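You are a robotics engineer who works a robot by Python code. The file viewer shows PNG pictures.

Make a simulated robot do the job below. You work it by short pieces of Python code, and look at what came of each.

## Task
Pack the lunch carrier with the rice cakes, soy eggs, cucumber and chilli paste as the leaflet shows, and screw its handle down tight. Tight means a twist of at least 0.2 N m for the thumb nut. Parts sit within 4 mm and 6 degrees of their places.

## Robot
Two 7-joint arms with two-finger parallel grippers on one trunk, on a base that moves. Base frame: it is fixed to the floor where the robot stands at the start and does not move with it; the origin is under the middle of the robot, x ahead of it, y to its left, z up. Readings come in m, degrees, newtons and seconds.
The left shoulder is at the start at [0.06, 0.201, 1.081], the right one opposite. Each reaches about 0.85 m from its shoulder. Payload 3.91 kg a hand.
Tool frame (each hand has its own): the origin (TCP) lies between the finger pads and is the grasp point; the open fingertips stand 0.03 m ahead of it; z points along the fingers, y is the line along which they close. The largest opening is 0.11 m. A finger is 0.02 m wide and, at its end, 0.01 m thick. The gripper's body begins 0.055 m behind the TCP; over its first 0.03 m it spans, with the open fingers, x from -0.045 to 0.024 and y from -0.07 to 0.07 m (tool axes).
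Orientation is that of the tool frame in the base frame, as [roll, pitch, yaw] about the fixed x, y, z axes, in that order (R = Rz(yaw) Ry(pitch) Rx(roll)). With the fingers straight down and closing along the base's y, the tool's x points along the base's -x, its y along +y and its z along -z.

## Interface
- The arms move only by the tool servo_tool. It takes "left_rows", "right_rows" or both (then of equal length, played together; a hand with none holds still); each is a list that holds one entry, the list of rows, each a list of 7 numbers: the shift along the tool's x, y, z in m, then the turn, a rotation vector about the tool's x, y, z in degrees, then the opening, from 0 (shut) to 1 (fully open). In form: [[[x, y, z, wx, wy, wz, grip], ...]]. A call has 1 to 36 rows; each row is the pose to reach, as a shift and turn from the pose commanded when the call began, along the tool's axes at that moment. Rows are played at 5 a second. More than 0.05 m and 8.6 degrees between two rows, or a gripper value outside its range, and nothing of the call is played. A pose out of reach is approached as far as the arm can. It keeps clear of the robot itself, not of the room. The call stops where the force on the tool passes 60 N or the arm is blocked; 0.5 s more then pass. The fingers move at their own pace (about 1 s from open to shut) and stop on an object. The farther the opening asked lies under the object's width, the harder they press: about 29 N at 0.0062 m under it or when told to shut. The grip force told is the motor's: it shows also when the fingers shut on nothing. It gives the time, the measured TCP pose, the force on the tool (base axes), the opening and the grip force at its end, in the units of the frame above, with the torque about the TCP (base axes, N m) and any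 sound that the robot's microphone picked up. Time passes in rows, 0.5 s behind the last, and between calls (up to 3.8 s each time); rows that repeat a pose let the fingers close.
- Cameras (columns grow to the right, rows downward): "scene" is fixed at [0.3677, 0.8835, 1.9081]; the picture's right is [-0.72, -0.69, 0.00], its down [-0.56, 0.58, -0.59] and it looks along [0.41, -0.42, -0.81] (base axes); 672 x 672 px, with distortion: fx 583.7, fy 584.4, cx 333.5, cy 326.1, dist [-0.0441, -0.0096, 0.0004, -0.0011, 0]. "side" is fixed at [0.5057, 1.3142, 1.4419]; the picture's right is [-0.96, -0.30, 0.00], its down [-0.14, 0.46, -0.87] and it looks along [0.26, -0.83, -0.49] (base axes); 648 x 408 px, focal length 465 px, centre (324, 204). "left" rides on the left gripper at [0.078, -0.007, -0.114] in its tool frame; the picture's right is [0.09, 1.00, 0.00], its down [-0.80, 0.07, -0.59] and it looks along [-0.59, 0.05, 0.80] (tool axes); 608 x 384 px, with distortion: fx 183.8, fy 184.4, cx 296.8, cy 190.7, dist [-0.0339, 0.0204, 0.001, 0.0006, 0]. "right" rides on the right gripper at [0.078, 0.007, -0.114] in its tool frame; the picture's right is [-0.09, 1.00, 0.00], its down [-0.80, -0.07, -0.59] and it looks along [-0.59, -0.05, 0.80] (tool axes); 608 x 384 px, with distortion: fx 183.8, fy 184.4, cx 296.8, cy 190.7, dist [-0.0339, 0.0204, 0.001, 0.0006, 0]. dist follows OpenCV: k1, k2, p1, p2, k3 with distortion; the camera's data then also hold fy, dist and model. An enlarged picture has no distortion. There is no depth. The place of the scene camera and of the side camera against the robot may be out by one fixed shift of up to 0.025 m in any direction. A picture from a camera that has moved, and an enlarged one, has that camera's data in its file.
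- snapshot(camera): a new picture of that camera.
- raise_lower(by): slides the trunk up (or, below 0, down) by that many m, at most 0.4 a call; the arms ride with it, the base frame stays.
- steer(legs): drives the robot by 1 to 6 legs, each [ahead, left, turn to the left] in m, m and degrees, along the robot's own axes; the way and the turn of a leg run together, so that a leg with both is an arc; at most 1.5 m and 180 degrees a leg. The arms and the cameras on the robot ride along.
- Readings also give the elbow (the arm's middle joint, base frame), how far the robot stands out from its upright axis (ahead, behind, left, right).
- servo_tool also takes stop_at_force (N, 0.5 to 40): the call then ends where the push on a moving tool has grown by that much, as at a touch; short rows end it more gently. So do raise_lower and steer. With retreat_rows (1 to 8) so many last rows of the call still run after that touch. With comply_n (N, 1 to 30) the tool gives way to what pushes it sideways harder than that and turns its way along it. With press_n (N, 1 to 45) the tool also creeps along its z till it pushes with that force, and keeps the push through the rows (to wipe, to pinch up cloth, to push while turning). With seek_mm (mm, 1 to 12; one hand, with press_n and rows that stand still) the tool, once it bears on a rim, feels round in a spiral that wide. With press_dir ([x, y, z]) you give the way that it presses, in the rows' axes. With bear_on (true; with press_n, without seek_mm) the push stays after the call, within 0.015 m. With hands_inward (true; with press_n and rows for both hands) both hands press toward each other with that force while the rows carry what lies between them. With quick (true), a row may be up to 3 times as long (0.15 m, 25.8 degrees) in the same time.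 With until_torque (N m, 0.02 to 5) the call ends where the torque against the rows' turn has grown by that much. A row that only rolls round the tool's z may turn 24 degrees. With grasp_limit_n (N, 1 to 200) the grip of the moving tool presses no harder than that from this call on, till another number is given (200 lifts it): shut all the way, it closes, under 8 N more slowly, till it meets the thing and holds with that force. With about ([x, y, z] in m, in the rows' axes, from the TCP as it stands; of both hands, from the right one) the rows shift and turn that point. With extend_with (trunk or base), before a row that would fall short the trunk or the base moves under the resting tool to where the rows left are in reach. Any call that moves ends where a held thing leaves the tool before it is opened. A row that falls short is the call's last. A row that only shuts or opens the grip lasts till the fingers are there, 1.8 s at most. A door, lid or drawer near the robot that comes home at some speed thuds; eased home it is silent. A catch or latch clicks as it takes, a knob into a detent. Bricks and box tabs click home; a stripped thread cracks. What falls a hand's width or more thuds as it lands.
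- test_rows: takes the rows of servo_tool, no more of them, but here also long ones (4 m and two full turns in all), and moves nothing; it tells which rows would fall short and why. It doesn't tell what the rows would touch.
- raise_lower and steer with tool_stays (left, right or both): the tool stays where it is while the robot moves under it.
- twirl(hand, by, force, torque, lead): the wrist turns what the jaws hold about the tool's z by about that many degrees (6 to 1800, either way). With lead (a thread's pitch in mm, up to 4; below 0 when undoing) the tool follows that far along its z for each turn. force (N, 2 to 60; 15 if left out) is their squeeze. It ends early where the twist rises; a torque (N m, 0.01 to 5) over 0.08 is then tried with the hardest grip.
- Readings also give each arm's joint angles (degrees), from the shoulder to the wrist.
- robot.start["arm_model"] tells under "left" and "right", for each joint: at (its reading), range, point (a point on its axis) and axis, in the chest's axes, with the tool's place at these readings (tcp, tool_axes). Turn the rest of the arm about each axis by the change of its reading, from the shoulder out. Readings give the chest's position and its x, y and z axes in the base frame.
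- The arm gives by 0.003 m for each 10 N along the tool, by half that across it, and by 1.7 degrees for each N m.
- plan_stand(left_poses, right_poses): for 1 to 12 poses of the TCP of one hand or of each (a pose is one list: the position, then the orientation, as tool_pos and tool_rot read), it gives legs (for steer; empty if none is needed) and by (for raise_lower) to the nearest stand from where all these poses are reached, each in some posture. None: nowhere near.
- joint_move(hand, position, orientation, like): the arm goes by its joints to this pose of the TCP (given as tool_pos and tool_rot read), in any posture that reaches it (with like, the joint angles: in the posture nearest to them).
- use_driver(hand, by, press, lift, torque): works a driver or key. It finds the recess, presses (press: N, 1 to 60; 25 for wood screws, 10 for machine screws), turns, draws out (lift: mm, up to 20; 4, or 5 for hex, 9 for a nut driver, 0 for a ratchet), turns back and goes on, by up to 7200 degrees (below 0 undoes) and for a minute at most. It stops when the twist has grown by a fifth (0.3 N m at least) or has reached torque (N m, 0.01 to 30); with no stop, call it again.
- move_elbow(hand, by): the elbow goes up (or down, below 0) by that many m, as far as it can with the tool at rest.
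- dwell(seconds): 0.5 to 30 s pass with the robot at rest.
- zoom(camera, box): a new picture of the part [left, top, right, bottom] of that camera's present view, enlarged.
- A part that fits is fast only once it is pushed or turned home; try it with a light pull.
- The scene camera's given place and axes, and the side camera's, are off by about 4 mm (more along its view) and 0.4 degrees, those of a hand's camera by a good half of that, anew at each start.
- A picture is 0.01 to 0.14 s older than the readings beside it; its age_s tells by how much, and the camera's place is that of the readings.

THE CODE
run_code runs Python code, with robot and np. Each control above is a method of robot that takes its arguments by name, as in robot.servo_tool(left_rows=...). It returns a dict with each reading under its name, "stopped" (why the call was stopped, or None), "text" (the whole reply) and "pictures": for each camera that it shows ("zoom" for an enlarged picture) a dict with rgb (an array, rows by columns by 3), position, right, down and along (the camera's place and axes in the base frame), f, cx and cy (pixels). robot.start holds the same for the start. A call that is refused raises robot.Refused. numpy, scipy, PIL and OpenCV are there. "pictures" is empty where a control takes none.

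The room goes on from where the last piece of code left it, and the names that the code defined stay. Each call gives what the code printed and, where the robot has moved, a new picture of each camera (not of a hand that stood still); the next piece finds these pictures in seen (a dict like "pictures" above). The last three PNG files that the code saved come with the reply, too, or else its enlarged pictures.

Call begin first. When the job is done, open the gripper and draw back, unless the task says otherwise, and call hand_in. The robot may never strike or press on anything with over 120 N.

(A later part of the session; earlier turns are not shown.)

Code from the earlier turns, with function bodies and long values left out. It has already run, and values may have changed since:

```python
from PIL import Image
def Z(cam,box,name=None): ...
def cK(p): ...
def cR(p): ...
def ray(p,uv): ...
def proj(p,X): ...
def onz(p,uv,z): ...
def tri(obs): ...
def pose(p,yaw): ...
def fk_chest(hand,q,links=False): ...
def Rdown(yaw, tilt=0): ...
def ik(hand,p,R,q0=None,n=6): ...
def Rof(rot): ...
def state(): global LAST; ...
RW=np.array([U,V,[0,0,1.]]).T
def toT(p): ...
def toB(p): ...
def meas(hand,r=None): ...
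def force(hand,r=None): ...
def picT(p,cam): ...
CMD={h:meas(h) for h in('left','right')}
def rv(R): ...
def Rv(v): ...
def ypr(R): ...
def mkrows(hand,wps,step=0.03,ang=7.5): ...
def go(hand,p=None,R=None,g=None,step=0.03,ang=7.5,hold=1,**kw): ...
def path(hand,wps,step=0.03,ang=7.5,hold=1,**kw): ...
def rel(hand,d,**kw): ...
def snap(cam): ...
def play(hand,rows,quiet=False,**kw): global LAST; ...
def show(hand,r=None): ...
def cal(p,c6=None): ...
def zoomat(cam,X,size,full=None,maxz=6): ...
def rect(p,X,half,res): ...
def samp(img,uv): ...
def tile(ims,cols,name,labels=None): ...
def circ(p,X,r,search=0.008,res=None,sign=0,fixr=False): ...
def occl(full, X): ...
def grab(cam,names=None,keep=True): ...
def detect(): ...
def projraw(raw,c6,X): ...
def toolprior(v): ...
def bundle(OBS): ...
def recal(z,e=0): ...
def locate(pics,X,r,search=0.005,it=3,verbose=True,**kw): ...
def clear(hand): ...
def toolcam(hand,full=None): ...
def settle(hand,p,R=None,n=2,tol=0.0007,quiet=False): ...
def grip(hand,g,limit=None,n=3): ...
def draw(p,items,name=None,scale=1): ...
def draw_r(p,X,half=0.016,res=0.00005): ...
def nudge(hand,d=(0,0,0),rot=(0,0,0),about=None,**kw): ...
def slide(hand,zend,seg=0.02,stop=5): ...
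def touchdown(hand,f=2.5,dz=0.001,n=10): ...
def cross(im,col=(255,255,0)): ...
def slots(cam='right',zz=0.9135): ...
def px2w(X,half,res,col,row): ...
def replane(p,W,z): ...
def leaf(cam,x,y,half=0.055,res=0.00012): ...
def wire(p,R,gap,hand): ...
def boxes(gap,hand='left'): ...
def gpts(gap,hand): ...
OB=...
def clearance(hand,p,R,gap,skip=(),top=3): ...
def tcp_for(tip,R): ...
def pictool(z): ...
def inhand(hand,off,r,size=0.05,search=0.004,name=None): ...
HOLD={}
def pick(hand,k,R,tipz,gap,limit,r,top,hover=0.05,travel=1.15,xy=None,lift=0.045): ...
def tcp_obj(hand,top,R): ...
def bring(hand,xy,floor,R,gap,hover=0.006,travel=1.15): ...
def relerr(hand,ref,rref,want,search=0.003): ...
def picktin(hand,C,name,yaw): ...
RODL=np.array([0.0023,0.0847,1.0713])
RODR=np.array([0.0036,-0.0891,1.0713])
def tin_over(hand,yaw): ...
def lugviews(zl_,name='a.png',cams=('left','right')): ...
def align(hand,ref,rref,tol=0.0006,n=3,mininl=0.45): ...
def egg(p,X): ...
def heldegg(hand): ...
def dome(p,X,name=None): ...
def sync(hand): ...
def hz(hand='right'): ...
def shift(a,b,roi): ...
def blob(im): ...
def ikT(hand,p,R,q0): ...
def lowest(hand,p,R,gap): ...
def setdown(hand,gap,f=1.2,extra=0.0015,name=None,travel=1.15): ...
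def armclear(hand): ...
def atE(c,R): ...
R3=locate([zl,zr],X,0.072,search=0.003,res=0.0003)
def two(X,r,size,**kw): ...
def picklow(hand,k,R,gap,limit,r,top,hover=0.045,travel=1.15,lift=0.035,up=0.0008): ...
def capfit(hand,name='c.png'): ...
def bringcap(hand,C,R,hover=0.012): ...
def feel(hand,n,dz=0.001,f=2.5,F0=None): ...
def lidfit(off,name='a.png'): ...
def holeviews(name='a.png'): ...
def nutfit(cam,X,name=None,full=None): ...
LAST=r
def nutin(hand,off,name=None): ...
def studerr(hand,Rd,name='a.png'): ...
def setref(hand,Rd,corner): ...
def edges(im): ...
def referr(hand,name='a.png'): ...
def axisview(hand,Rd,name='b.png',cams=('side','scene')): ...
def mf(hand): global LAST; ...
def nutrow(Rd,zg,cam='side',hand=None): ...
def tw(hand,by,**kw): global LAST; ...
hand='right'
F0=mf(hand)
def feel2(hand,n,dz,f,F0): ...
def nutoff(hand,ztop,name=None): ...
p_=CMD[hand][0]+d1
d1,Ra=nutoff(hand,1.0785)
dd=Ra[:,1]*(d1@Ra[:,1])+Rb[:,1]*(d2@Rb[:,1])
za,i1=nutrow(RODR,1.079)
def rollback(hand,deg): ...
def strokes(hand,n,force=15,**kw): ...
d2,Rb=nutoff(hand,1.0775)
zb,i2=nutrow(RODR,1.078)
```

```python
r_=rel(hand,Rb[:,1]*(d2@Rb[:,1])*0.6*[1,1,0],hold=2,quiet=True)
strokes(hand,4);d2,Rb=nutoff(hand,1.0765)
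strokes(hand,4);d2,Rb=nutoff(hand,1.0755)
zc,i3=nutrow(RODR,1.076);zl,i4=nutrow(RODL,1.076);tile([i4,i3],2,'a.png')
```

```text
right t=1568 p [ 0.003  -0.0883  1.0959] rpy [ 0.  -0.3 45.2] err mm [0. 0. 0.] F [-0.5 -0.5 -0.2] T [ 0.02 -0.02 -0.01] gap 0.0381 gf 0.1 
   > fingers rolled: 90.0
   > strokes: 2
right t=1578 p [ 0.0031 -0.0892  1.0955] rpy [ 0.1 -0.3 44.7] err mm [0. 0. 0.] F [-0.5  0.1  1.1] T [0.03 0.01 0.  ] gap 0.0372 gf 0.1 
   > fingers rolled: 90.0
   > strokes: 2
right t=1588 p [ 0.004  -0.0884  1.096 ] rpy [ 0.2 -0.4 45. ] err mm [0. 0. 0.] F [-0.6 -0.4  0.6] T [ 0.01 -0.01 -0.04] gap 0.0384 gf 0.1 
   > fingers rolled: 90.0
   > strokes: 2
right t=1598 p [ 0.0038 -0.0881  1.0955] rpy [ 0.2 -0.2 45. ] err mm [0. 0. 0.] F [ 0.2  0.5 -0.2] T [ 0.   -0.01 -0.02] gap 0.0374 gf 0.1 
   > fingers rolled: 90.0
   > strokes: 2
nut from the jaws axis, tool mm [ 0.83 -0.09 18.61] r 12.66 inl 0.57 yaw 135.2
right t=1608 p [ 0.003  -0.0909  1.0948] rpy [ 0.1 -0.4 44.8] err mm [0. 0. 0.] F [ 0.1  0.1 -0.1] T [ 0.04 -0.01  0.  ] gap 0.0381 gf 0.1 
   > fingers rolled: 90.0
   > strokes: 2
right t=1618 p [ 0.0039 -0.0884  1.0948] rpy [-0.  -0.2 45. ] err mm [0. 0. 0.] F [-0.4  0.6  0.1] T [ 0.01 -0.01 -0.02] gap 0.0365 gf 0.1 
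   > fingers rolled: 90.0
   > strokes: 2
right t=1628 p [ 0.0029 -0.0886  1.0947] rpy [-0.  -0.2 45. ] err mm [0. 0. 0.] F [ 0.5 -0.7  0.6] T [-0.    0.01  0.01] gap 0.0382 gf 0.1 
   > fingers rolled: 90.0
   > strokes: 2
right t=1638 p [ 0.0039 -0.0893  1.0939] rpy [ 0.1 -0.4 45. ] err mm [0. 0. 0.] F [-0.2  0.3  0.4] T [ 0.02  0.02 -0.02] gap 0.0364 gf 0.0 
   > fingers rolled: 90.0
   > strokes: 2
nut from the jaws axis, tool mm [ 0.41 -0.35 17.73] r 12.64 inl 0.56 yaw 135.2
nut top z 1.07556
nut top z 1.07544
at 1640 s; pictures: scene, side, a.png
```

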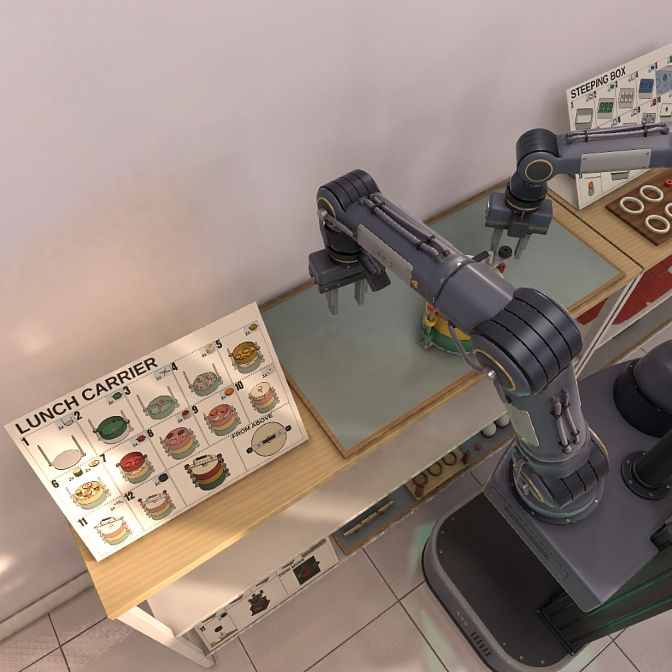

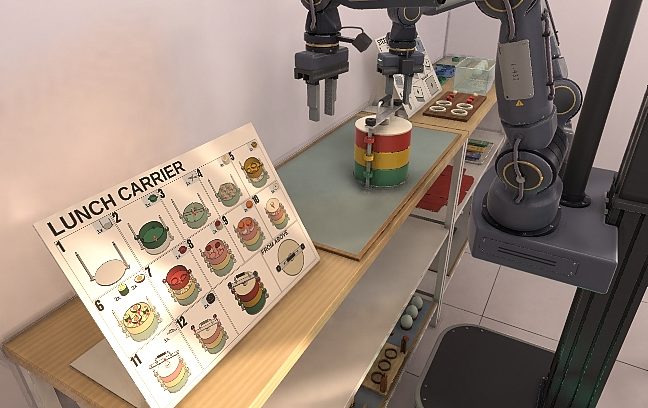

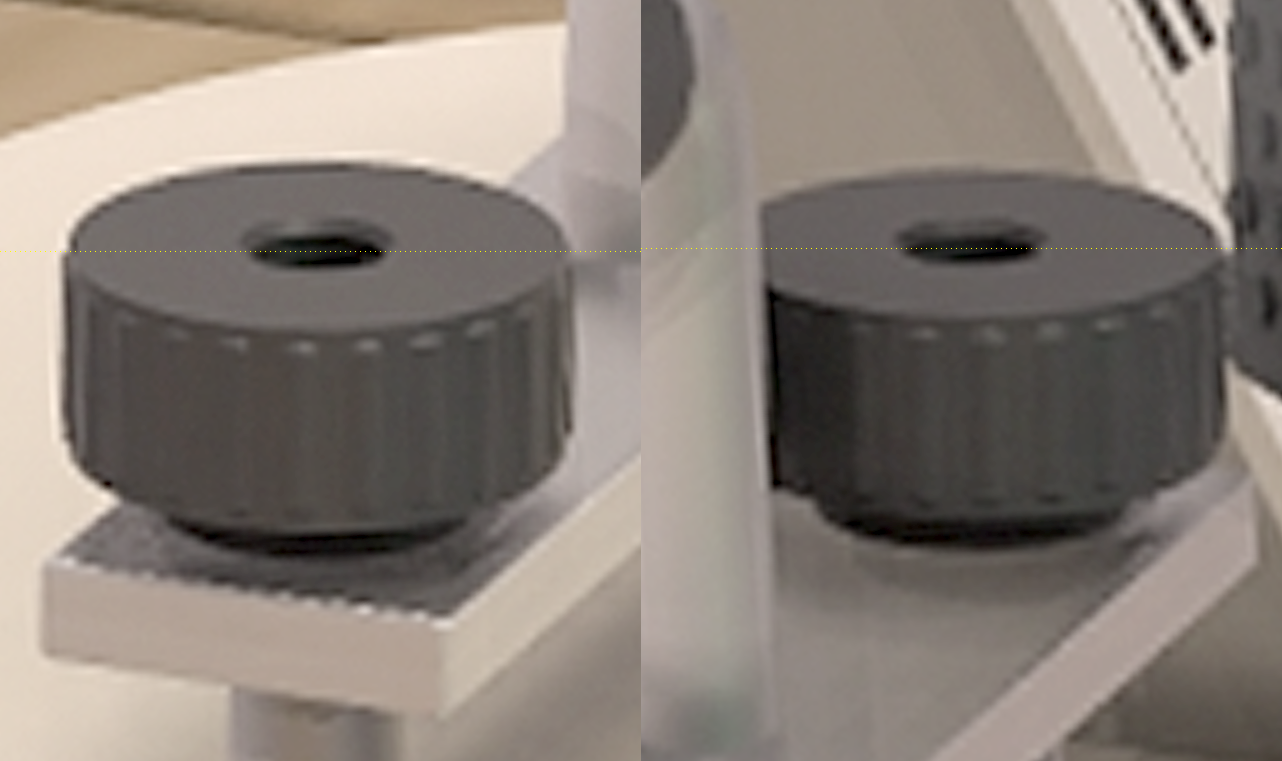

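```python
rel(hand,(0,0,0.0006),hold=2,quiet=True)
r=strokes(hand,6)
if r: print(r['text'])
d2,Rb=nutoff(hand,1.0745)
zc,i3=nutrow(RODR,1.075);zl,i4=nutrow(RODL,1.076);tile([i4,i3],2,'a.png')
```

```text
right t=1648 p [ 0.0026 -0.0886  1.0945] rpy [ 0.1 -0.5 44.8] err mm [0. 0. 0.] F [-0.5  0.4  0.4] T [0.01 0.03 0.03] gap 0.0381 gf 0.1 
   > fingers rolled: 90.0
   > strokes: 2
right t=1658 p [ 0.003  -0.0889  1.094 ] rpy [ 0.1 -0.4 45.1] err mm [0. 0. 0.] F [-0.8  0.5  0.4] T [-0.01 -0.03  0.01] gap 0.0376 gf 0.0 
   > fingers rolled: 90.0
   > strokes: 2
right t=1668 p [ 0.0029 -0.0892  1.094 ] rpy [ 0.2 -0.6 44.9] err mm [0. 0. 0.] F [-0.3 -1.4  0.2] T [ 0.   -0.01  0.01] gap 0.0384 gf 0.1 
   > fingers rolled: 90.0
   > strokes: 2
right t=1678 p [ 0.0029 -0.0901  1.0941] rpy [ 0.5 -0.5 45. ] err mm [0. 0. 0.] F [-0.2 -0.1  0.3] T [-0.    0.01 -0.02] gap 0.0364 gf 0.1 
   > fingers rolled: 90.0
   > strokes: 2
right t=1708 p [ 0.0024 -0.0885  1.094 ] rpy [ -0.1  -0.3 121. ] err mm [0. 0. 0.] F [0.2 0.1 0.5] T [ 0.05 -0.03  0.  ] gap 0.0381 gf 0.1 STOP it turns too hard, or the strokes slip, at about 0.32 N m
   > fingers rolled: 89.0
   > strokes: 4
   > stopped: it turns too hard, or the strokes slip, at about 0.32 N m
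time_s: 1707.9
left_tool_pos: [0.7934, 0.4496, 1.1608]
left_tool_rot: [179.9, 0.5, 158.4]
left_force: [-0.7, 0.1, -0.8]
left_mean force: [0.02, 0.06, -0.11]
left_torque: [0.0, 0.02, 0.0]
left_finger_gap: 0.0377
left_grasp_force: 0.0
left_joint angles: [-4.0, 13.5, -8.1, 80.3, -18.2, 84.6, -12.3]
left_elbow: [0.4851, 0.4993, 1.3949]
right_tool_pos: [0.6943, 0.1029, 1.094]
right_tool_rot: [-179.9, 0.3, -70.8]
right_force: [0.2, 0.1, 0.5]
right_mean force: [0.26, -0.4, -0.2]
right_torque: [0.04, -0.04, 0.0]
right_finger_gap: 0.0381
right_grasp_force: 0.1
right_joint angles: [-17.4, 28.8, 20.4, 91.2, -26.3, 75.7, -74.5]
right_elbow: [0.444, -0.0705, 1.3762]
trunk travel left (down, up): [-0.526, 0.064]
robot x, y, heading: [0.2827, 0.2219, -11.7]
stands out: [0.5, 0.287, 0.383, 0.329]
chest position: [0.2868, 0.2243, 1.0815]
chest axes: [[0.9792, -0.203, -0.0018], [0.203, 0.9792, -0.0005], [0.0018, 0.0002, 1.0]]
fingers rolled: 89.0
strokes: 4
stopped: it turns too hard, or the strokes slip, at about 0.32 N m
nut from the jaws axis, tool mm [ 2.03 -0.3  18.96] r 12.58 inl 0.59 yaw 134.6
nut top z 1.07452
nut top z 1.07544
at 1709 s; pictures: scene, side, a.png
```

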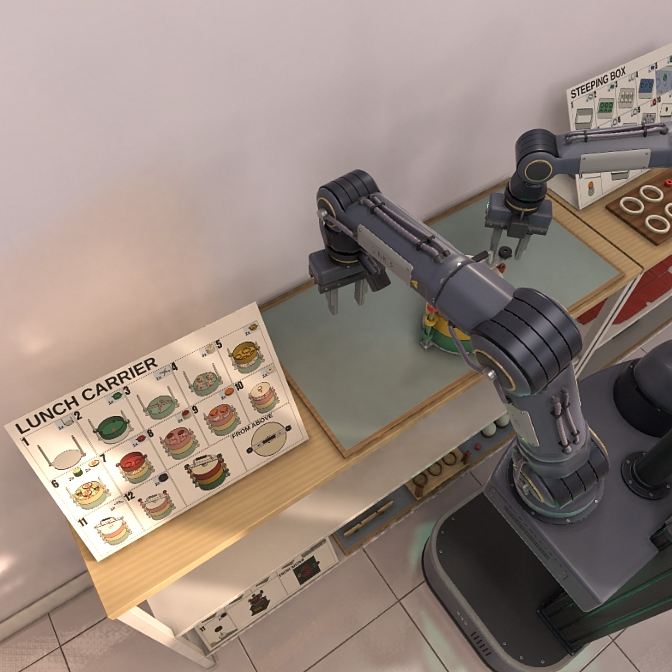

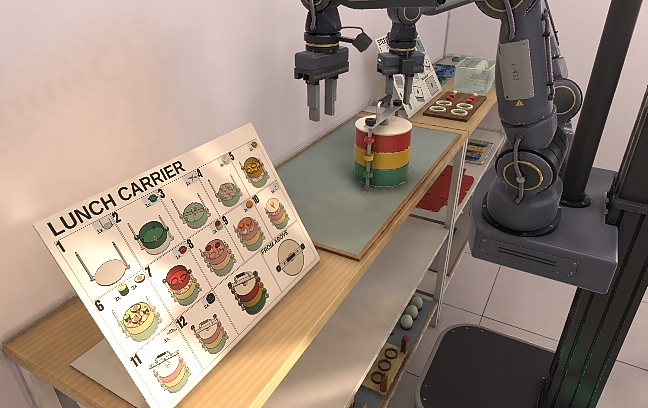

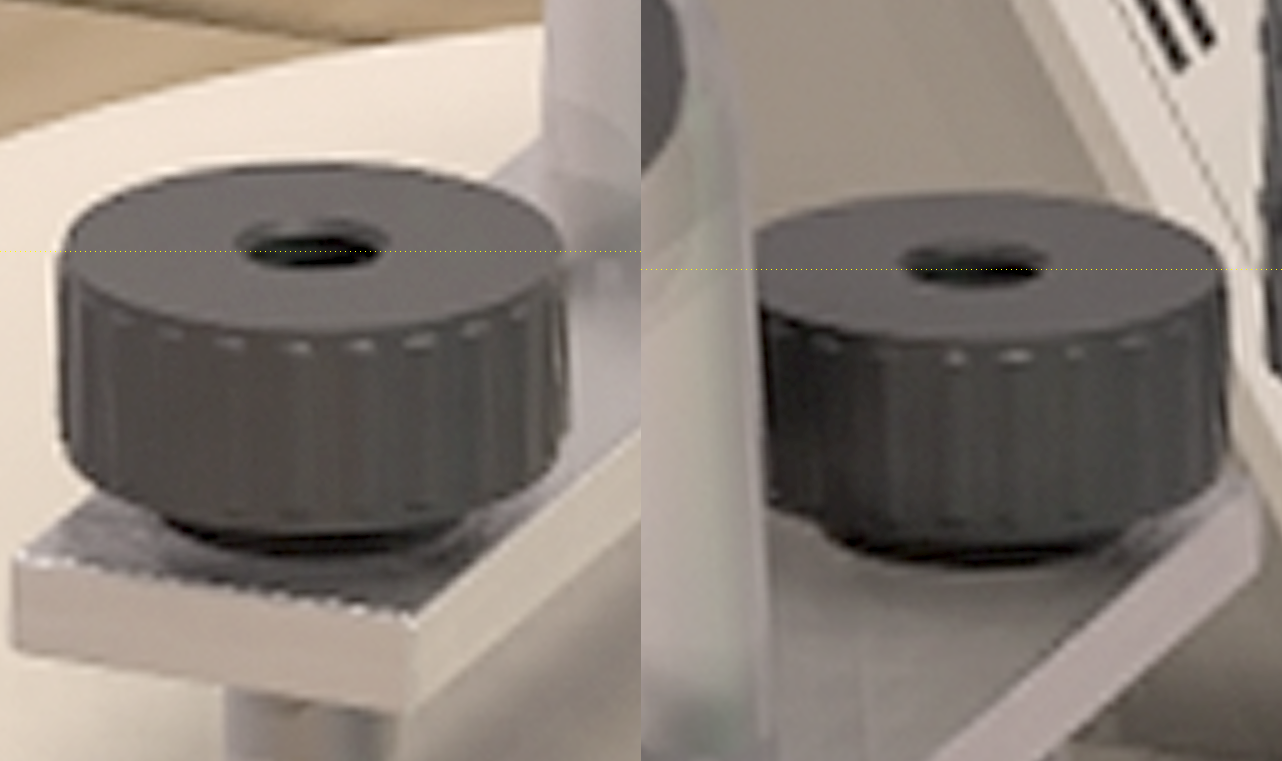

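```python
r_=rel('right',(0,0,0.03),step=0.005,stop_at_force=3,hold=1,quiet=True);assert not r_['stopped']
r_=path('right',[((0.003,-0.10,1.16),None),((0.03,-0.27,1.16),Rdown(60))],step=0.02,hold=1);sync('right')
OB['nutR']=(RODR[0],RODR[1],0,0.013,1.075)
hand='left';sync('left');R=Rdown(-45)
def onnut(hand,R,ztop):
    Rd=RODL if hand=='left' else RODR;c=np.array([0,-0.00075,0]) if hand=='left' else np.array([0,0.0003,0])
    p=np.array([Rd[0],Rd[1],ztop+0.0195])-R@c
    r_=path(hand,[((p[0],p[1],1.16),R,0.037/0.11)],step=0.02,hold=1,quiet=True)
    r_=go(hand,p+[0,0,0.018],R,step=0.006,hold=2,stop_at_force=3,quiet=True);assert not r_['stopped']
    settle(hand,p+[0,0,0.018],R,n=2)
    d,Rb=nutoff(hand,ztop);assert np.linalg.norm(d)<0.003
    r_=rel(hand,(0.6*d[0],0.6*d[1],p[2]-toolcam(hand)[0][2]),step=0.003,hold=3,stop_at_force=3);assert not r_['stopped']
    d,Rb=nutoff(hand,ztop,'b.png');e=Rb[:,1]*(d@Rb[:,1])+0.4*Rb[:,0]*(d@Rb[:,0])
    if np.linalg.norm(e)>0.0005:
        rel(hand,(0.8*e[0],0.8*e[1],0),hold=3,quiet=True);d,Rb=nutoff(hand,ztop,'b.png')
onnut(hand,R,1.0753)
r=strokes(hand,3)
zl,i4=nutrow(RODL,1.075);zc,i3=nutrow(RODR,1.075);tile([i4,i3],2,'a.png')
```

```text
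right t=1714 p [ 0.029  -0.2687  1.1601] rpy [ 0.2 -0.2 59.9] err mm [-1.   1.3  0.1] F [ 0.4  0.1 -0.3] T [-0.02 -0.   -0.01] gap 0.0381 gf 0.1 
settled [0.0032 0.0849 1.1123] [ -0.06   0.11 -45.17] off mm [ 0.4 -0.4 -0.5]
nut from the jaws axis, tool mm [-0.16  0.04 37.04] r 12.7 inl 0.59 yaw -45.1
left t=1722 p [0.0034 0.0856 1.0948] rpy [ -0.    0.1 -45.2] err mm [ 0.4 -0.1  0.2] F [-0.1  0.1 -0.3] T [0.03 0.01 0.01] gap 0.0377 gf 0.0 
nut from the jaws axis, tool mm [-0.21  0.02 19.42] r 12.64 inl 0.59 yaw -45.2
left t=1730 p [0.003  0.0853 1.0952] rpy [  -0.3    0.  -134.9] err mm [0. 0. 0.] F [ 1.3  0.6 -0.5] T [ 0.01 -0.01  0.  ] gap 0.0373 gf 0.1 
   > fingers rolled: 90.0
   > strokes: 2
left t=1740 p [0.0035 0.0852 1.0952] rpy [  -0.5   -0.1 -135. ] err mm [0. 0. 0.] F [-0.4 -0.4  0.3] T [ 0.01 -0.01  0.01] gap 0.0382 gf 0.1 
   > fingers rolled: 90.0
   > strokes: 2
left t=1750 p [0.0037 0.0857 1.0942] rpy [  -0.4    0.  -134.9] err mm [0. 0. 0.] F [ 0.3 -0.5  0.7] T [ 0.03 -0.    0.01] gap 0.0362 gf 0.1 
   > fingers rolled: 90.0
   > strokes: 2
nut top z 1.07490
nut top z 1.07443
at 1752 s; pictures: scene, right, left, side, b.png, a.png
```

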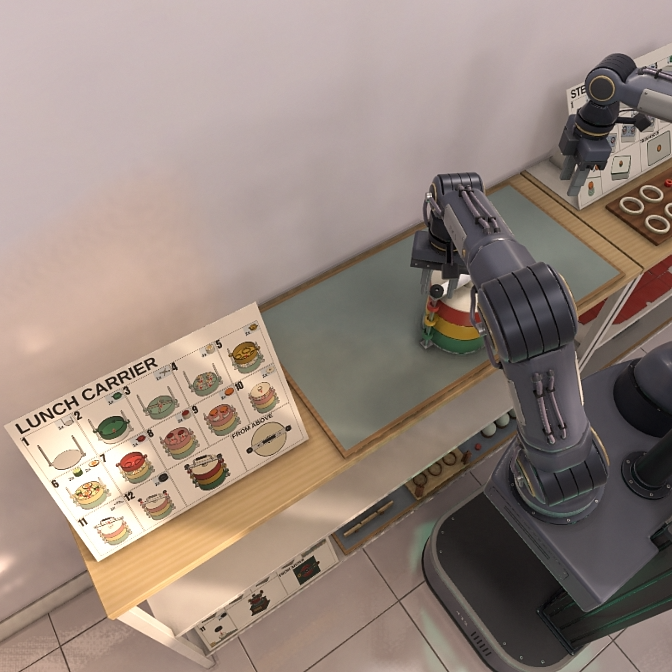

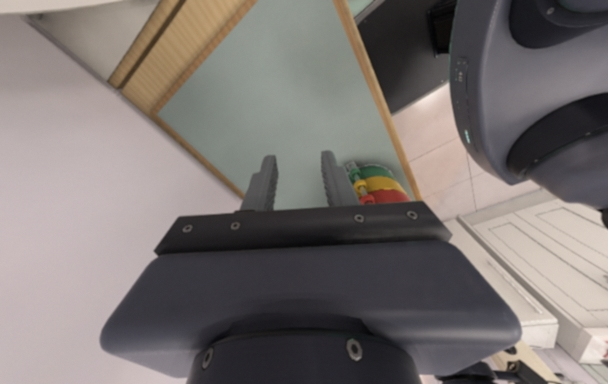

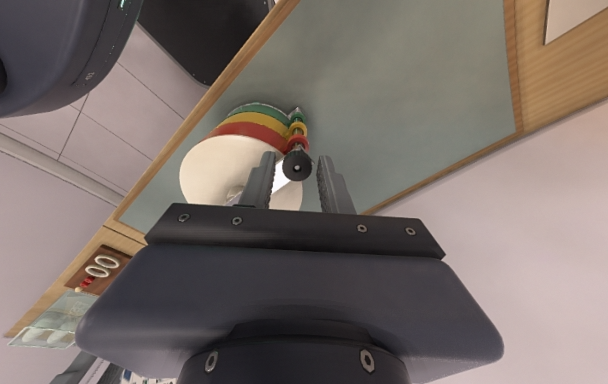

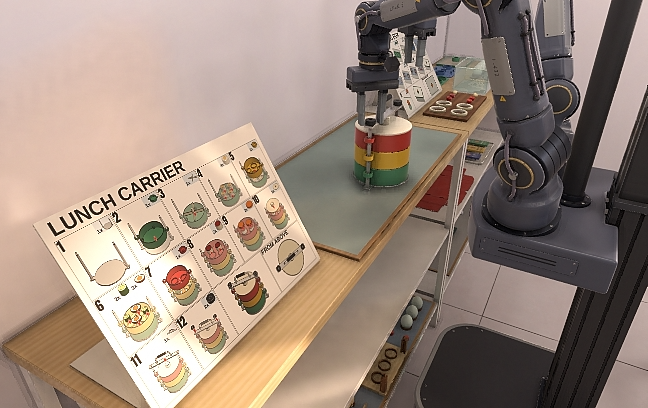

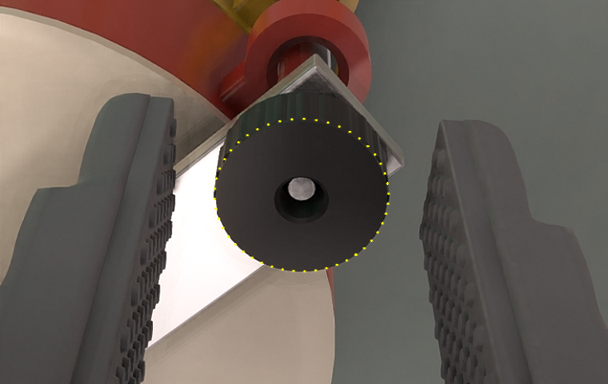

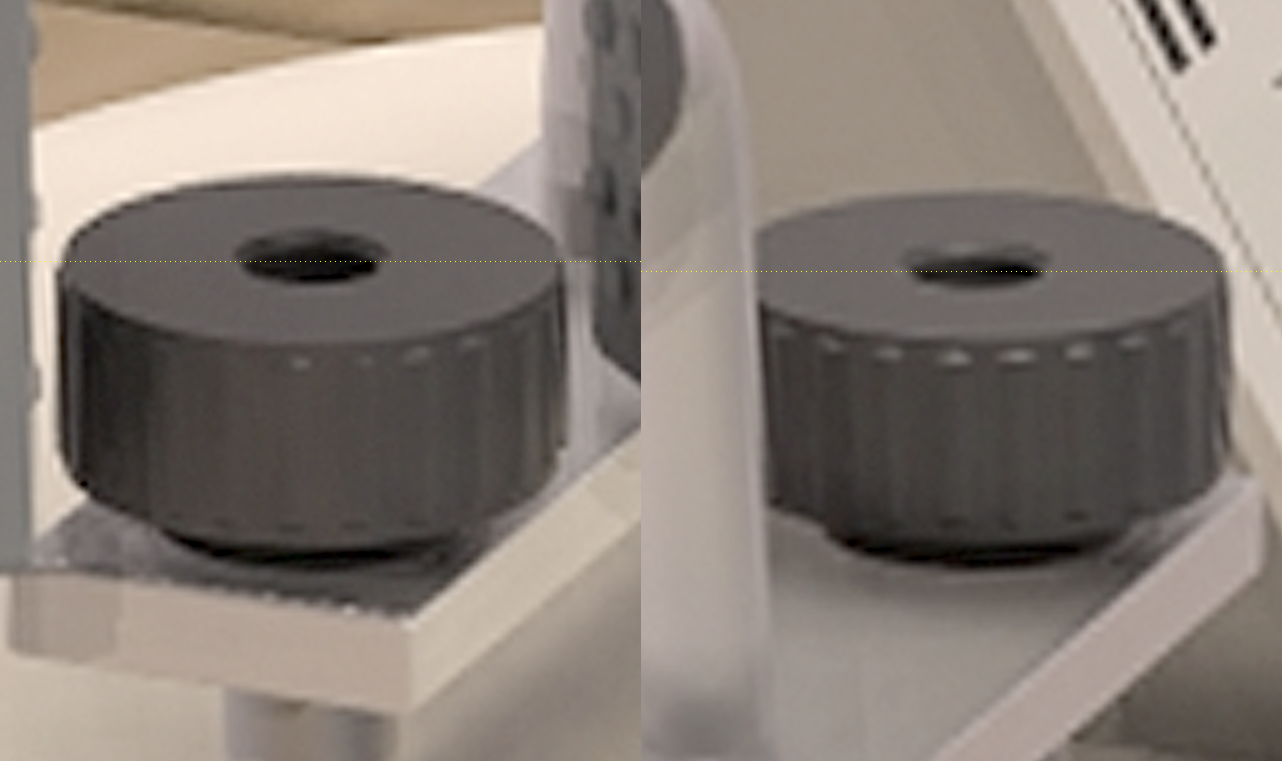

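```python
def tz(hand,n=3):
    global LAST
    T=[]
    for i in range(n):
        LAST=robot.dwell(seconds=0.5);T.append(force(hand)[1][2])
    return float(np.mean(T))
def roll(hand,deg,ang=1.5,hold=3,**kw):
    p_,R_=CMD[hand];r=go(hand,p_+R_[:,2]*deg/360*0.001,R_@Rv((0,0,deg)),ang=ang,hold=hold,quiet=True,**kw)
    for l in r['text'].split('\n'):
        if 'sound' in l.lower() or 'heard' in l.lower() or 'crack' in l.lower(): print('   >>',l)
    return r
d,Rb=nutoff(hand,1.0747);T0=tz(hand,4);print('T0',T0)
grip(hand,0.0,limit=200,n=5);print('gripped T',round(tz(hand)-T0,3),mf(hand))
for k in range(9):
    r=roll(hand,10,ang=2,until_torque=0.08);T=tz(hand,2)-T0;print('yaw %.1f T %.3f'%(ypr(meas(hand)[1])[2],T),np.round(force(hand)[0],1))
    if r['stopped'] or abs(T)>0.08: break
```

```text
nut from the jaws axis, tool mm [-0.4   0.47 20.1 ] r 12.71 inl 0.59 yaw -44.9
T0 0.0075
left t=1756 p [0.0039 0.0858 1.0947] rpy [ -0.2   0.6 -45.2] err mm [0.3 0.2 0.5] F [ 0.3 -0.3  0.2] T [ 0.   -0.02  0.01] gap 0.024 gf 29.2 
gripped T -0.014 [-0.2173 -0.2804 -0.28  ]
left t=1759 p [0.004  0.0858 1.0947] rpy [ -0.1   0.6 -45.9] err mm [0. 0. 0.] F [-1.1 -1.2 -0.4] T [ 0.04 -0.   -0.08] gap 0.024 gf 29.6 STOP stopped in row 2 (left hand): the torque grew by the amount asked; the commanded pose is now the measured one
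   > stopped in row 2 (left hand): the torque grew by the amount asked; the commanded pose is now the measured one
yaw -45.5 T -0.052 [-0.6 -0.8 -0.5]
at 1760 s; pictures: scene, left, side, 2523_zoom.png
```

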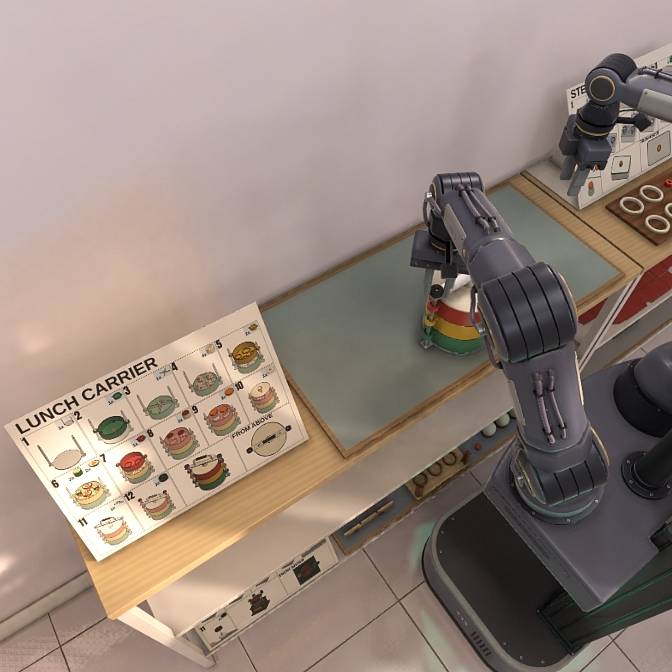

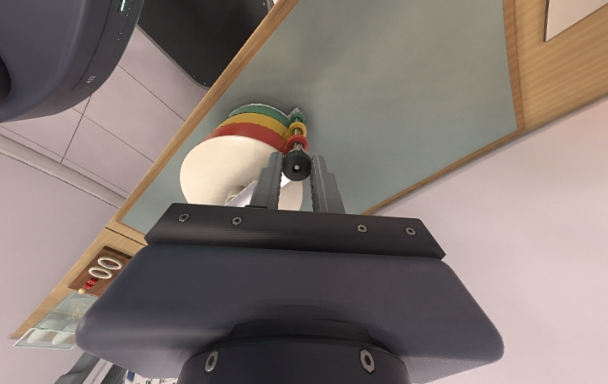

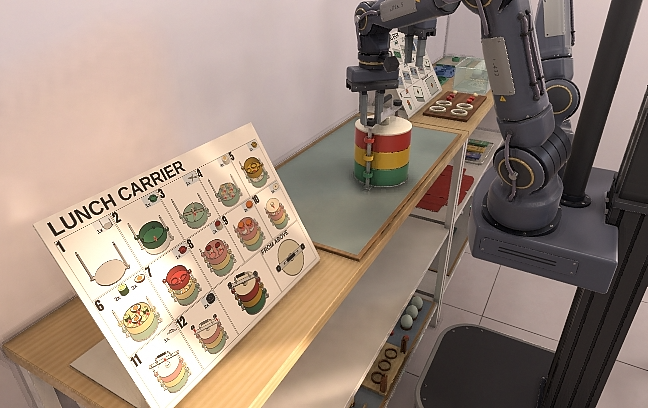

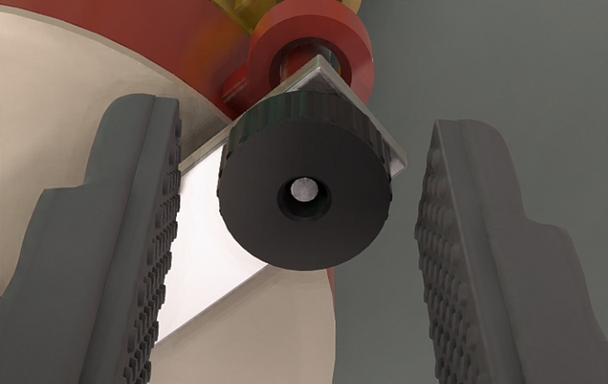

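```python
log=[]
for k in range(14):
    r=roll(hand,1.0,ang=0.5,hold=3);T=tz(hand,2)-T0;log.append(T);print('step',k+1,'yaw %.1f T %.3f'%(ypr(meas(hand)[1])[2],T),np.round(force(hand)[0],1),'j7',LAST['left_joint angles'][6])
    if r['stopped'] or abs(T)>0.33: break
```

```text
step 1 yaw -46.6 T 0.068 [ 0.6  1.2 -0.5] j7 -17.3
step 2 yaw -47.5 T 0.062 [1.1 0.8 0.6] j7 -18.2
step 3 yaw -48.4 T 0.053 [ 0.7  2.1 -0.4] j7 -19.2
step 4 yaw -49.4 T 0.048 [0.4 0.9 0.2] j7 -20.1
step 5 yaw -50.4 T 0.043 [ 1.9  2.4 -0.4] j7 -21.0
step 6 yaw -51.4 T 0.022 [1.4 1.4 0. ] j7 -22.0
step 7 yaw -52.4 T 0.053 [0.8 1.1 0.7] j7 -22.9
step 8 yaw -53.4 T 0.043 [0.4 1.9 0.5] j7 -23.8
step 9 yaw -54.4 T 0.058 [ 1.8  1.  -1. ] j7 -24.8
step 10 yaw -55.4 T 0.062 [ 1.7  0.9 -0.5] j7 -25.7
step 11 yaw -56.3 T 0.068 [1.  1.9 0. ] j7 -26.6
step 12 yaw -57.2 T 0.033 [2.4 1.4 0.6] j7 -27.5
step 13 yaw -58.2 T 0.052 [0.7 2.  0.6] j7 -28.4
step 14 yaw -59.2 T 0.068 [0.6 1.  0.5] j7 -29.3
at 1790 s; pictures: scene, left, side
```

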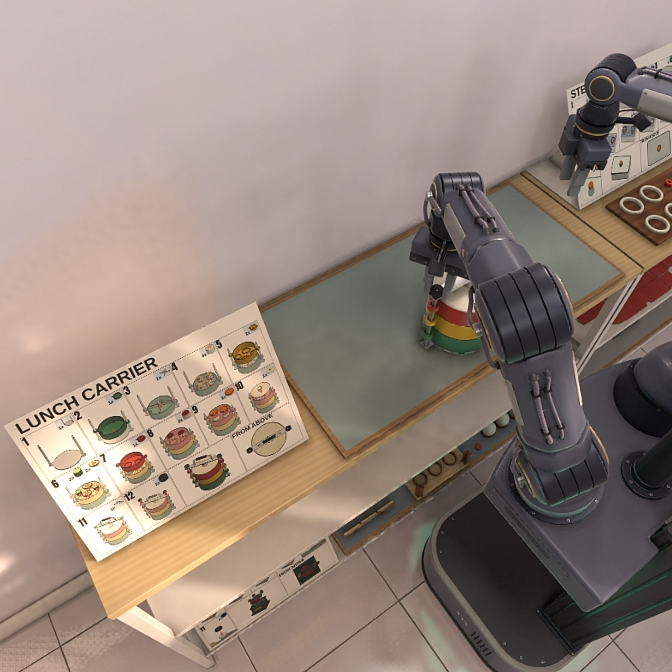

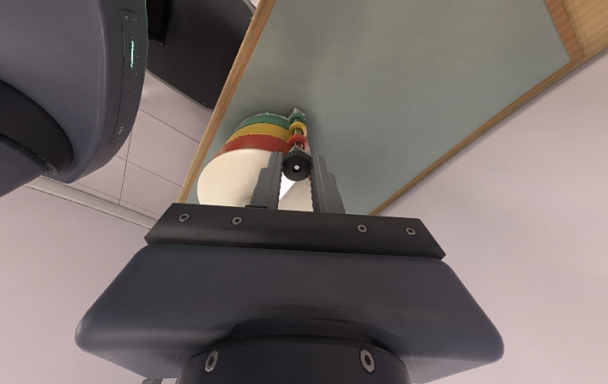

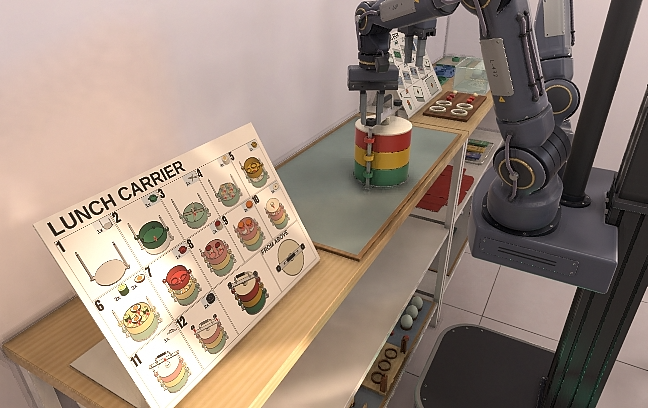

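```python
def creep(hand,T0,target,ylim,T=0.05):
    for k in range(60):
        st=3.0 if T<0.11 else 1.0
        r=roll(hand,st,ang=1.0 if st>1 else 0.5,hold=2);T=tz(hand,2)-T0;y=ypr(meas(hand)[1])[2]
        print('yaw %.1f T %.3f'%(y,T),np.round(force(hand)[0],1))
        if r['stopped'] or T>target or y<ylim: break
    return T
T=creep(hand,T0,0.33,-138)
```

```text
yaw -62.5 T 0.092 [2.5 2.7 0. ]
yaw -65.2 T 0.092 [ 2.1  1.1 -0.4]
yaw -68.3 T 0.048 [1.1 1.4 0.8]
yaw -71.4 T 0.058 [1.  1.  0.1]
yaw -74.3 T 0.058 [ 1.3  0.6 -0.5]
yaw -77.3 T 0.068 [ 1.   0.6 -0.2]
yaw -80.4 T 0.053 [-1.2 -0.9  0.1]
yaw -83.4 T 0.062 [-2.4 -2.6  0. ]
yaw -86.3 T 0.028 [-4.1 -0.1  0.8]
yaw -89.1 T 0.037 [-2.7 -2.1 -0.6]
yaw -92.1 T 0.073 [-1.1 -1.2  0.1]
yaw -95.3 T 0.077 [ 0.9  1.  -0.7]
yaw -98.2 T 0.077 [1.6 0.8 0.1]
yaw -101.0 T 0.098 [ 3.4  2.7 -0.4]
yaw -104.3 T 0.092 [ 2.3  2.9 -0.2]
yaw -107.3 T 0.062 [2.  3.9 0.3]
yaw -110.1 T 0.087 [ 1.4  1.1 -0.1]
yaw -113.1 T 0.077 [0.4 1.1 0. ]
yaw -116.3 T 0.147 [ 1.4  1.6 -0.6]
yaw -117.4 T 0.092 [1.9 1.4 1.3]
yaw -120.2 T 0.062 [1.3 1.8 2. ]
yaw -123.4 T 0.103 [0.8 1.1 0.3]
yaw -126.1 T 0.098 [0.5 1.4 0.3]
yaw -129.0 T 0.098 [ 1.1  0.8 -0.1]
yaw -132.6 T 0.087 [1.6 1.6 2.6]
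yaw -135.2 T 0.098 [0.6 1.  0. ]
yaw -138.5 T 0.082 [1.3 1.9 3.2]
at 1848 s; pictures: scene, left, side
```

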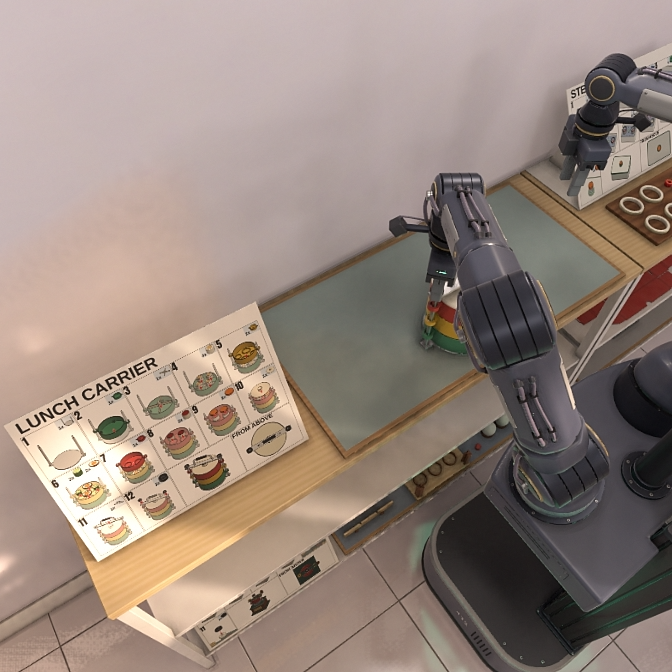

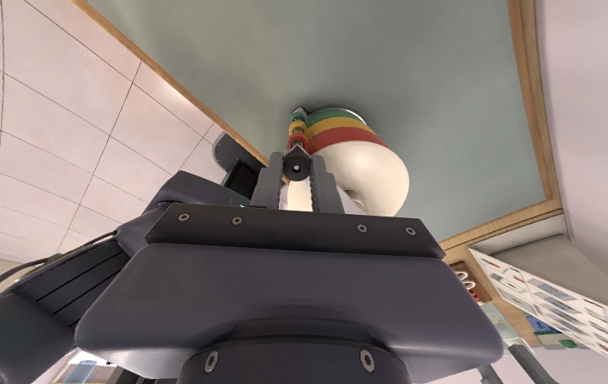

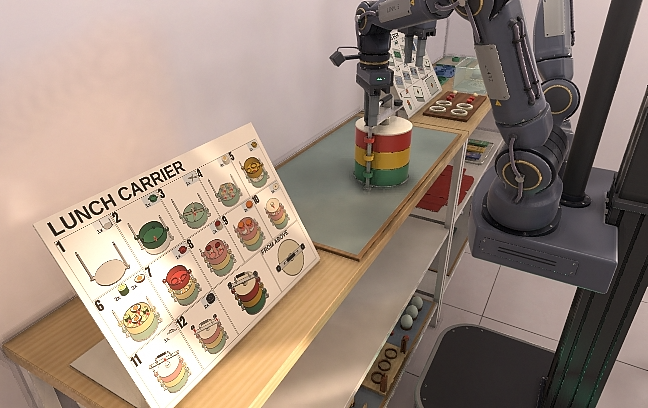

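```python
grip(hand,0.036/0.11,n=3)
rollback(hand,93.5);d,Rb=nutoff(hand,1.0745)
zl,i4=nutrow(RODL,1.075)
e=Rb[:,1]*(d@Rb[:,1])+0.4*Rb[:,0]*(d@Rb[:,0])
if np.linalg.norm(e)>0.0005: rel(hand,(0.8*e[0],0.8*e[1],0),hold=3,quiet=True);d,Rb=nutoff(hand,1.0745)
T0=tz(hand,4);print('T0',T0)
grip(hand,0.0,limit=200,n=5)
T=creep(hand,T0,0.33,-135);Image.fromarray(i4).save('a.png')
```

```text
left t=1849 p [0.0033 0.0839 1.0935] rpy [  -0.4   -0.4 -138.5] err mm [-0.7 -2.  -0.9] F [-0.6 -0.1  0.2] T [ 0.01 -0.01  0.01] gap 0.0359 gf 0.1 
nut from the jaws axis, tool mm [ 0.04  0.66 20.5 ] r 12.66 inl 0.59 yaw -44.8
nut top z 1.07498
nut from the jaws axis, tool mm [-0.49  0.16 20.53] r 12.72 inl 0.59 yaw -44.8
T0 -0.01
left t=1856 p [0.0037 0.0851 1.0956] rpy [ -0.3   0.4 -45. ] err mm [-0.7 -1.2  1.2] F [0.3 1.4 1.9] T [-0.    0.01  0.02] gap 0.0237 gf 28.7 
yaw -47.8 T 0.135 [-0.6 -0.4  2. ]
yaw -48.8 T 0.130 [-1.  -0.8  1.9]
yaw -49.5 T 0.100 [1.7 1.5 2.2]
yaw -52.7 T 0.095 [-1.6 -0.7 -0.2]
yaw -55.8 T 0.125 [ 0.  -1.  -0.7]
yaw -56.7 T 0.110 [-1.2 -1.3  1.9]
yaw -57.6 T 0.115 [-1.1 -1.1  2. ]
yaw -58.8 T 0.065 [-1.  -1.2  2.2]
yaw -61.6 T 0.105 [-0.9 -0.9  1.3]
yaw -65.0 T 0.015 [-2.3 -1.5  0.8]
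yaw -67.7 T 0.075 [-1.  -0.4 -0.5]
yaw -70.7 T 0.160 [-1.8 -0.8  0.4]
yaw -71.6 T 0.135 [1.5 1.2 2. ]
yaw -72.8 T 0.140 [-0.4 -0.7  1.3]
yaw -73.9 T 0.105 [ 1.3 -2.8  1.8]
yaw -76.7 T 0.120 [ 2.  -2.7  1.3]
yaw -77.6 T 0.120 [0.4 1.  2.4]
yaw -78.6 T 0.135 [1.7 2.2 2.7]
yaw -79.6 T 0.110 [ 1.1  1.  -0.7]
yaw -80.6 T 0.135 [0.7 1.3 1.8]
yaw -81.5 T 0.130 [1.3 2.  0.6]
yaw -83.0 T 0.090 [-0.4 -1.4  0.1]
yaw -85.9 T 0.110 [1.6 2.  2.9]
yaw -86.6 T 0.135 [1.7 2.2 2.5]
yaw -87.7 T 0.125 [0.3 1.7 2.2]
yaw -88.7 T 0.155 [ 5.1 -0.8 -1.1]
yaw -89.5 T 0.115 [1.3 0.9 2.3]
yaw -90.5 T 0.125 [ 0.9  0.9 -0.8]
yaw -91.6 T 0.110 [ 2.2 -0.1 -0.3]
yaw -92.6 T 0.150 [-1.4  2.5  0.6]
yaw -93.8 T 0.135 [1.  1.1 2.7]
yaw -94.7 T 0.165 [0.  0.9 2. ]
yaw -95.7 T 0.140 [0.8 1.4 2.3]
yaw -96.4 T 0.160 [0.9 2.1 0.1]
yaw -97.7 T 0.150 [1.4 1.2 0.1]
yaw -98.6 T 0.150 [ 0.3  0.9 -0.3]
yaw -99.7 T 0.135 [ 0.7 -0.1 -0.8]
yaw -100.7 T 0.135 [1.3 1.4 0.4]
yaw -101.6 T 0.120 [0.8 1.5 2.3]
yaw -102.6 T 0.150 [ 3.6 -0.2  0.5]
yaw -103.8 T 0.145 [2.7 1.3 2.9]
yaw -104.6 T 0.150 [3.6 0.5 0.4]
yaw -105.4 T 0.150 [ 4.4 -0.1  0.5]
yaw -106.7 T 0.155 [-1.8 -1.3  0.4]
yaw -107.6 T 0.140 [ 0.2 -1.6  0. ]
yaw -108.7 T 0.155 [3.  0.8 2.5]
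yaw -109.8 T 0.130 [ 3.2 -1.9 -0.8]
yaw -110.6 T 0.140 [-0.5 -1.6  2.9]
yaw -111.7 T 0.130 [ 0.3  1.8 -0.1]
yaw -112.5 T 0.160 [1.6 2.3 0.2]
yaw -113.6 T 0.170 [2.  0.9 2.1]
yaw -114.7 T 0.220 [1.6 0.3 1.3]
yaw -115.6 T 0.155 [0.8 2.6 2.5]
yaw -116.5 T 0.150 [ 3.8  2.3 -0.2]
yaw -117.6 T 0.185 [ 1.5 -0.4  0.2]
yaw -118.7 T 0.185 [4.2 0.3 0. ]
yaw -119.6 T 0.170 [ 4.4 -0.5 -0.2]
yaw -120.5 T 0.155 [1.1 1.1 1. ]
yaw -121.5 T 0.155 [2.1 1.6 2.9]
yaw -122.9 T 0.170 [0.9 1.6 0.8]
at 1973 s; pictures: scene, left, side, a.png
```

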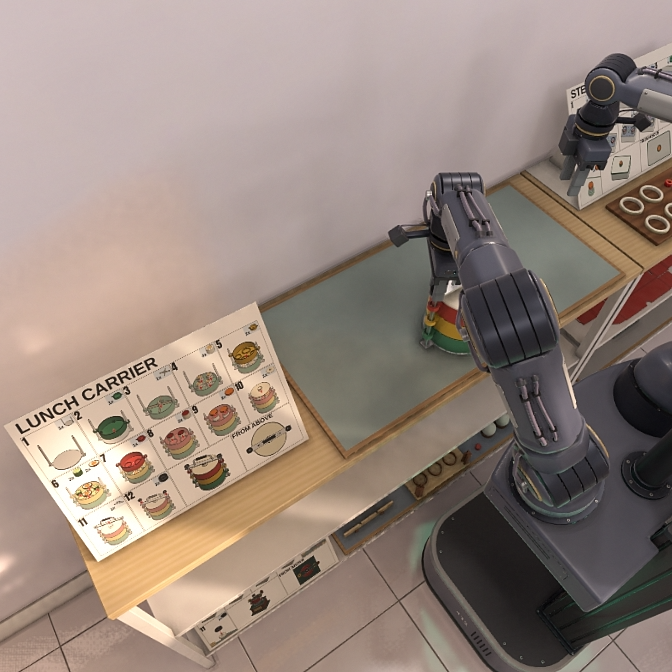

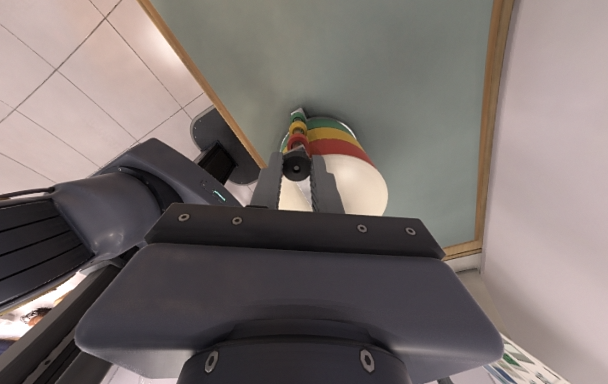

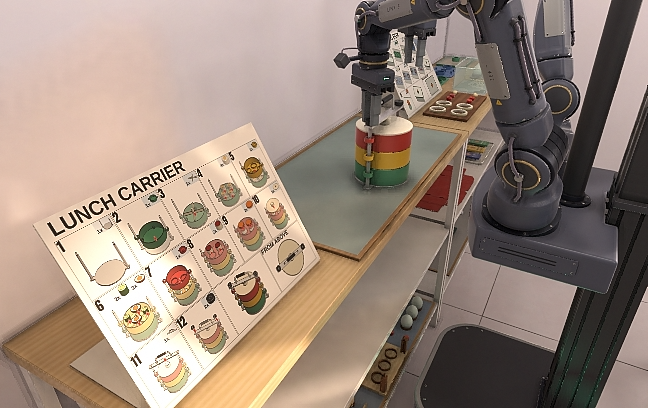

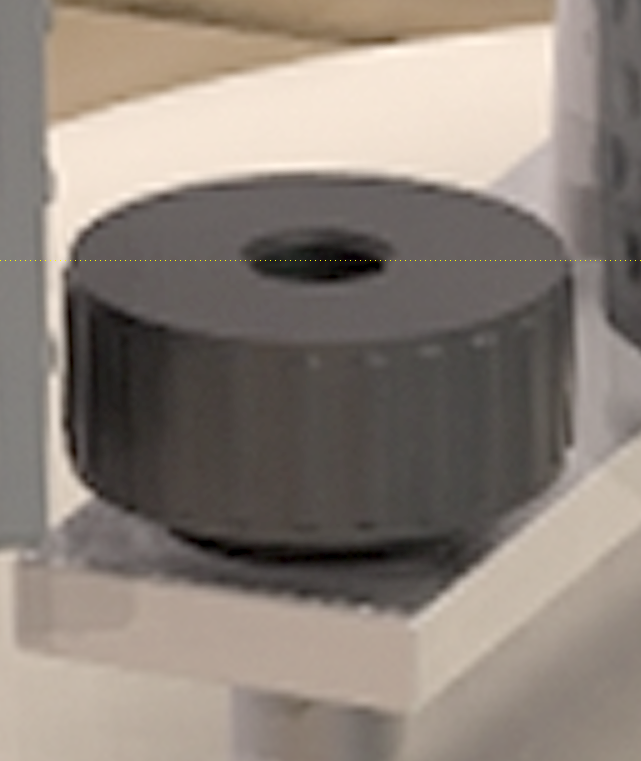

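```python
grip(hand,0.036/0.11,n=3)
rollback(hand,78);d,Rb=nutoff(hand,1.0748)
zl,i4=nutrow(RODL,1.075);zc,i3=nutrow(RODR,1.075);tile([i4,i3],2,'a.png')
z=zoomat('side',(0.003,0,0.98),0.2);draw(z,[(np.r_[R3[:2],1.0362],0.072),(np.r_[RODL[:2],1.0748],0.0127),(np.r_[RODR[:2],1.0748],0.0127)],'b.png')
print(LAST['left_joint angles'],LAST['left_elbow'],LAST['right_elbow'])
```

```text
left t=1974 p [0.0024 0.0854 1.0934] rpy [  -0.6   -0.3 -122.8] err mm [-2.  -0.8 -0.8] F [ 0.7 -0.1  0. ] T [-0.04  0.01  0.04] gap 0.0364 gf 0.2 
nut from the jaws axis, tool mm [-0.54 -0.02 20.06] r 12.58 inl 0.56 yaw -45.0
nut top z 1.07499
nut top z 1.07485
[-16.6, 19.2, 4.9, 96.7, -21.2, 73.5, -15.8] [0.506, 0.4648, 1.3942] [0.3716, -0.1039, 1.3917]
at 1977 s; pictures: scene, left, side, a.png, b.png
```

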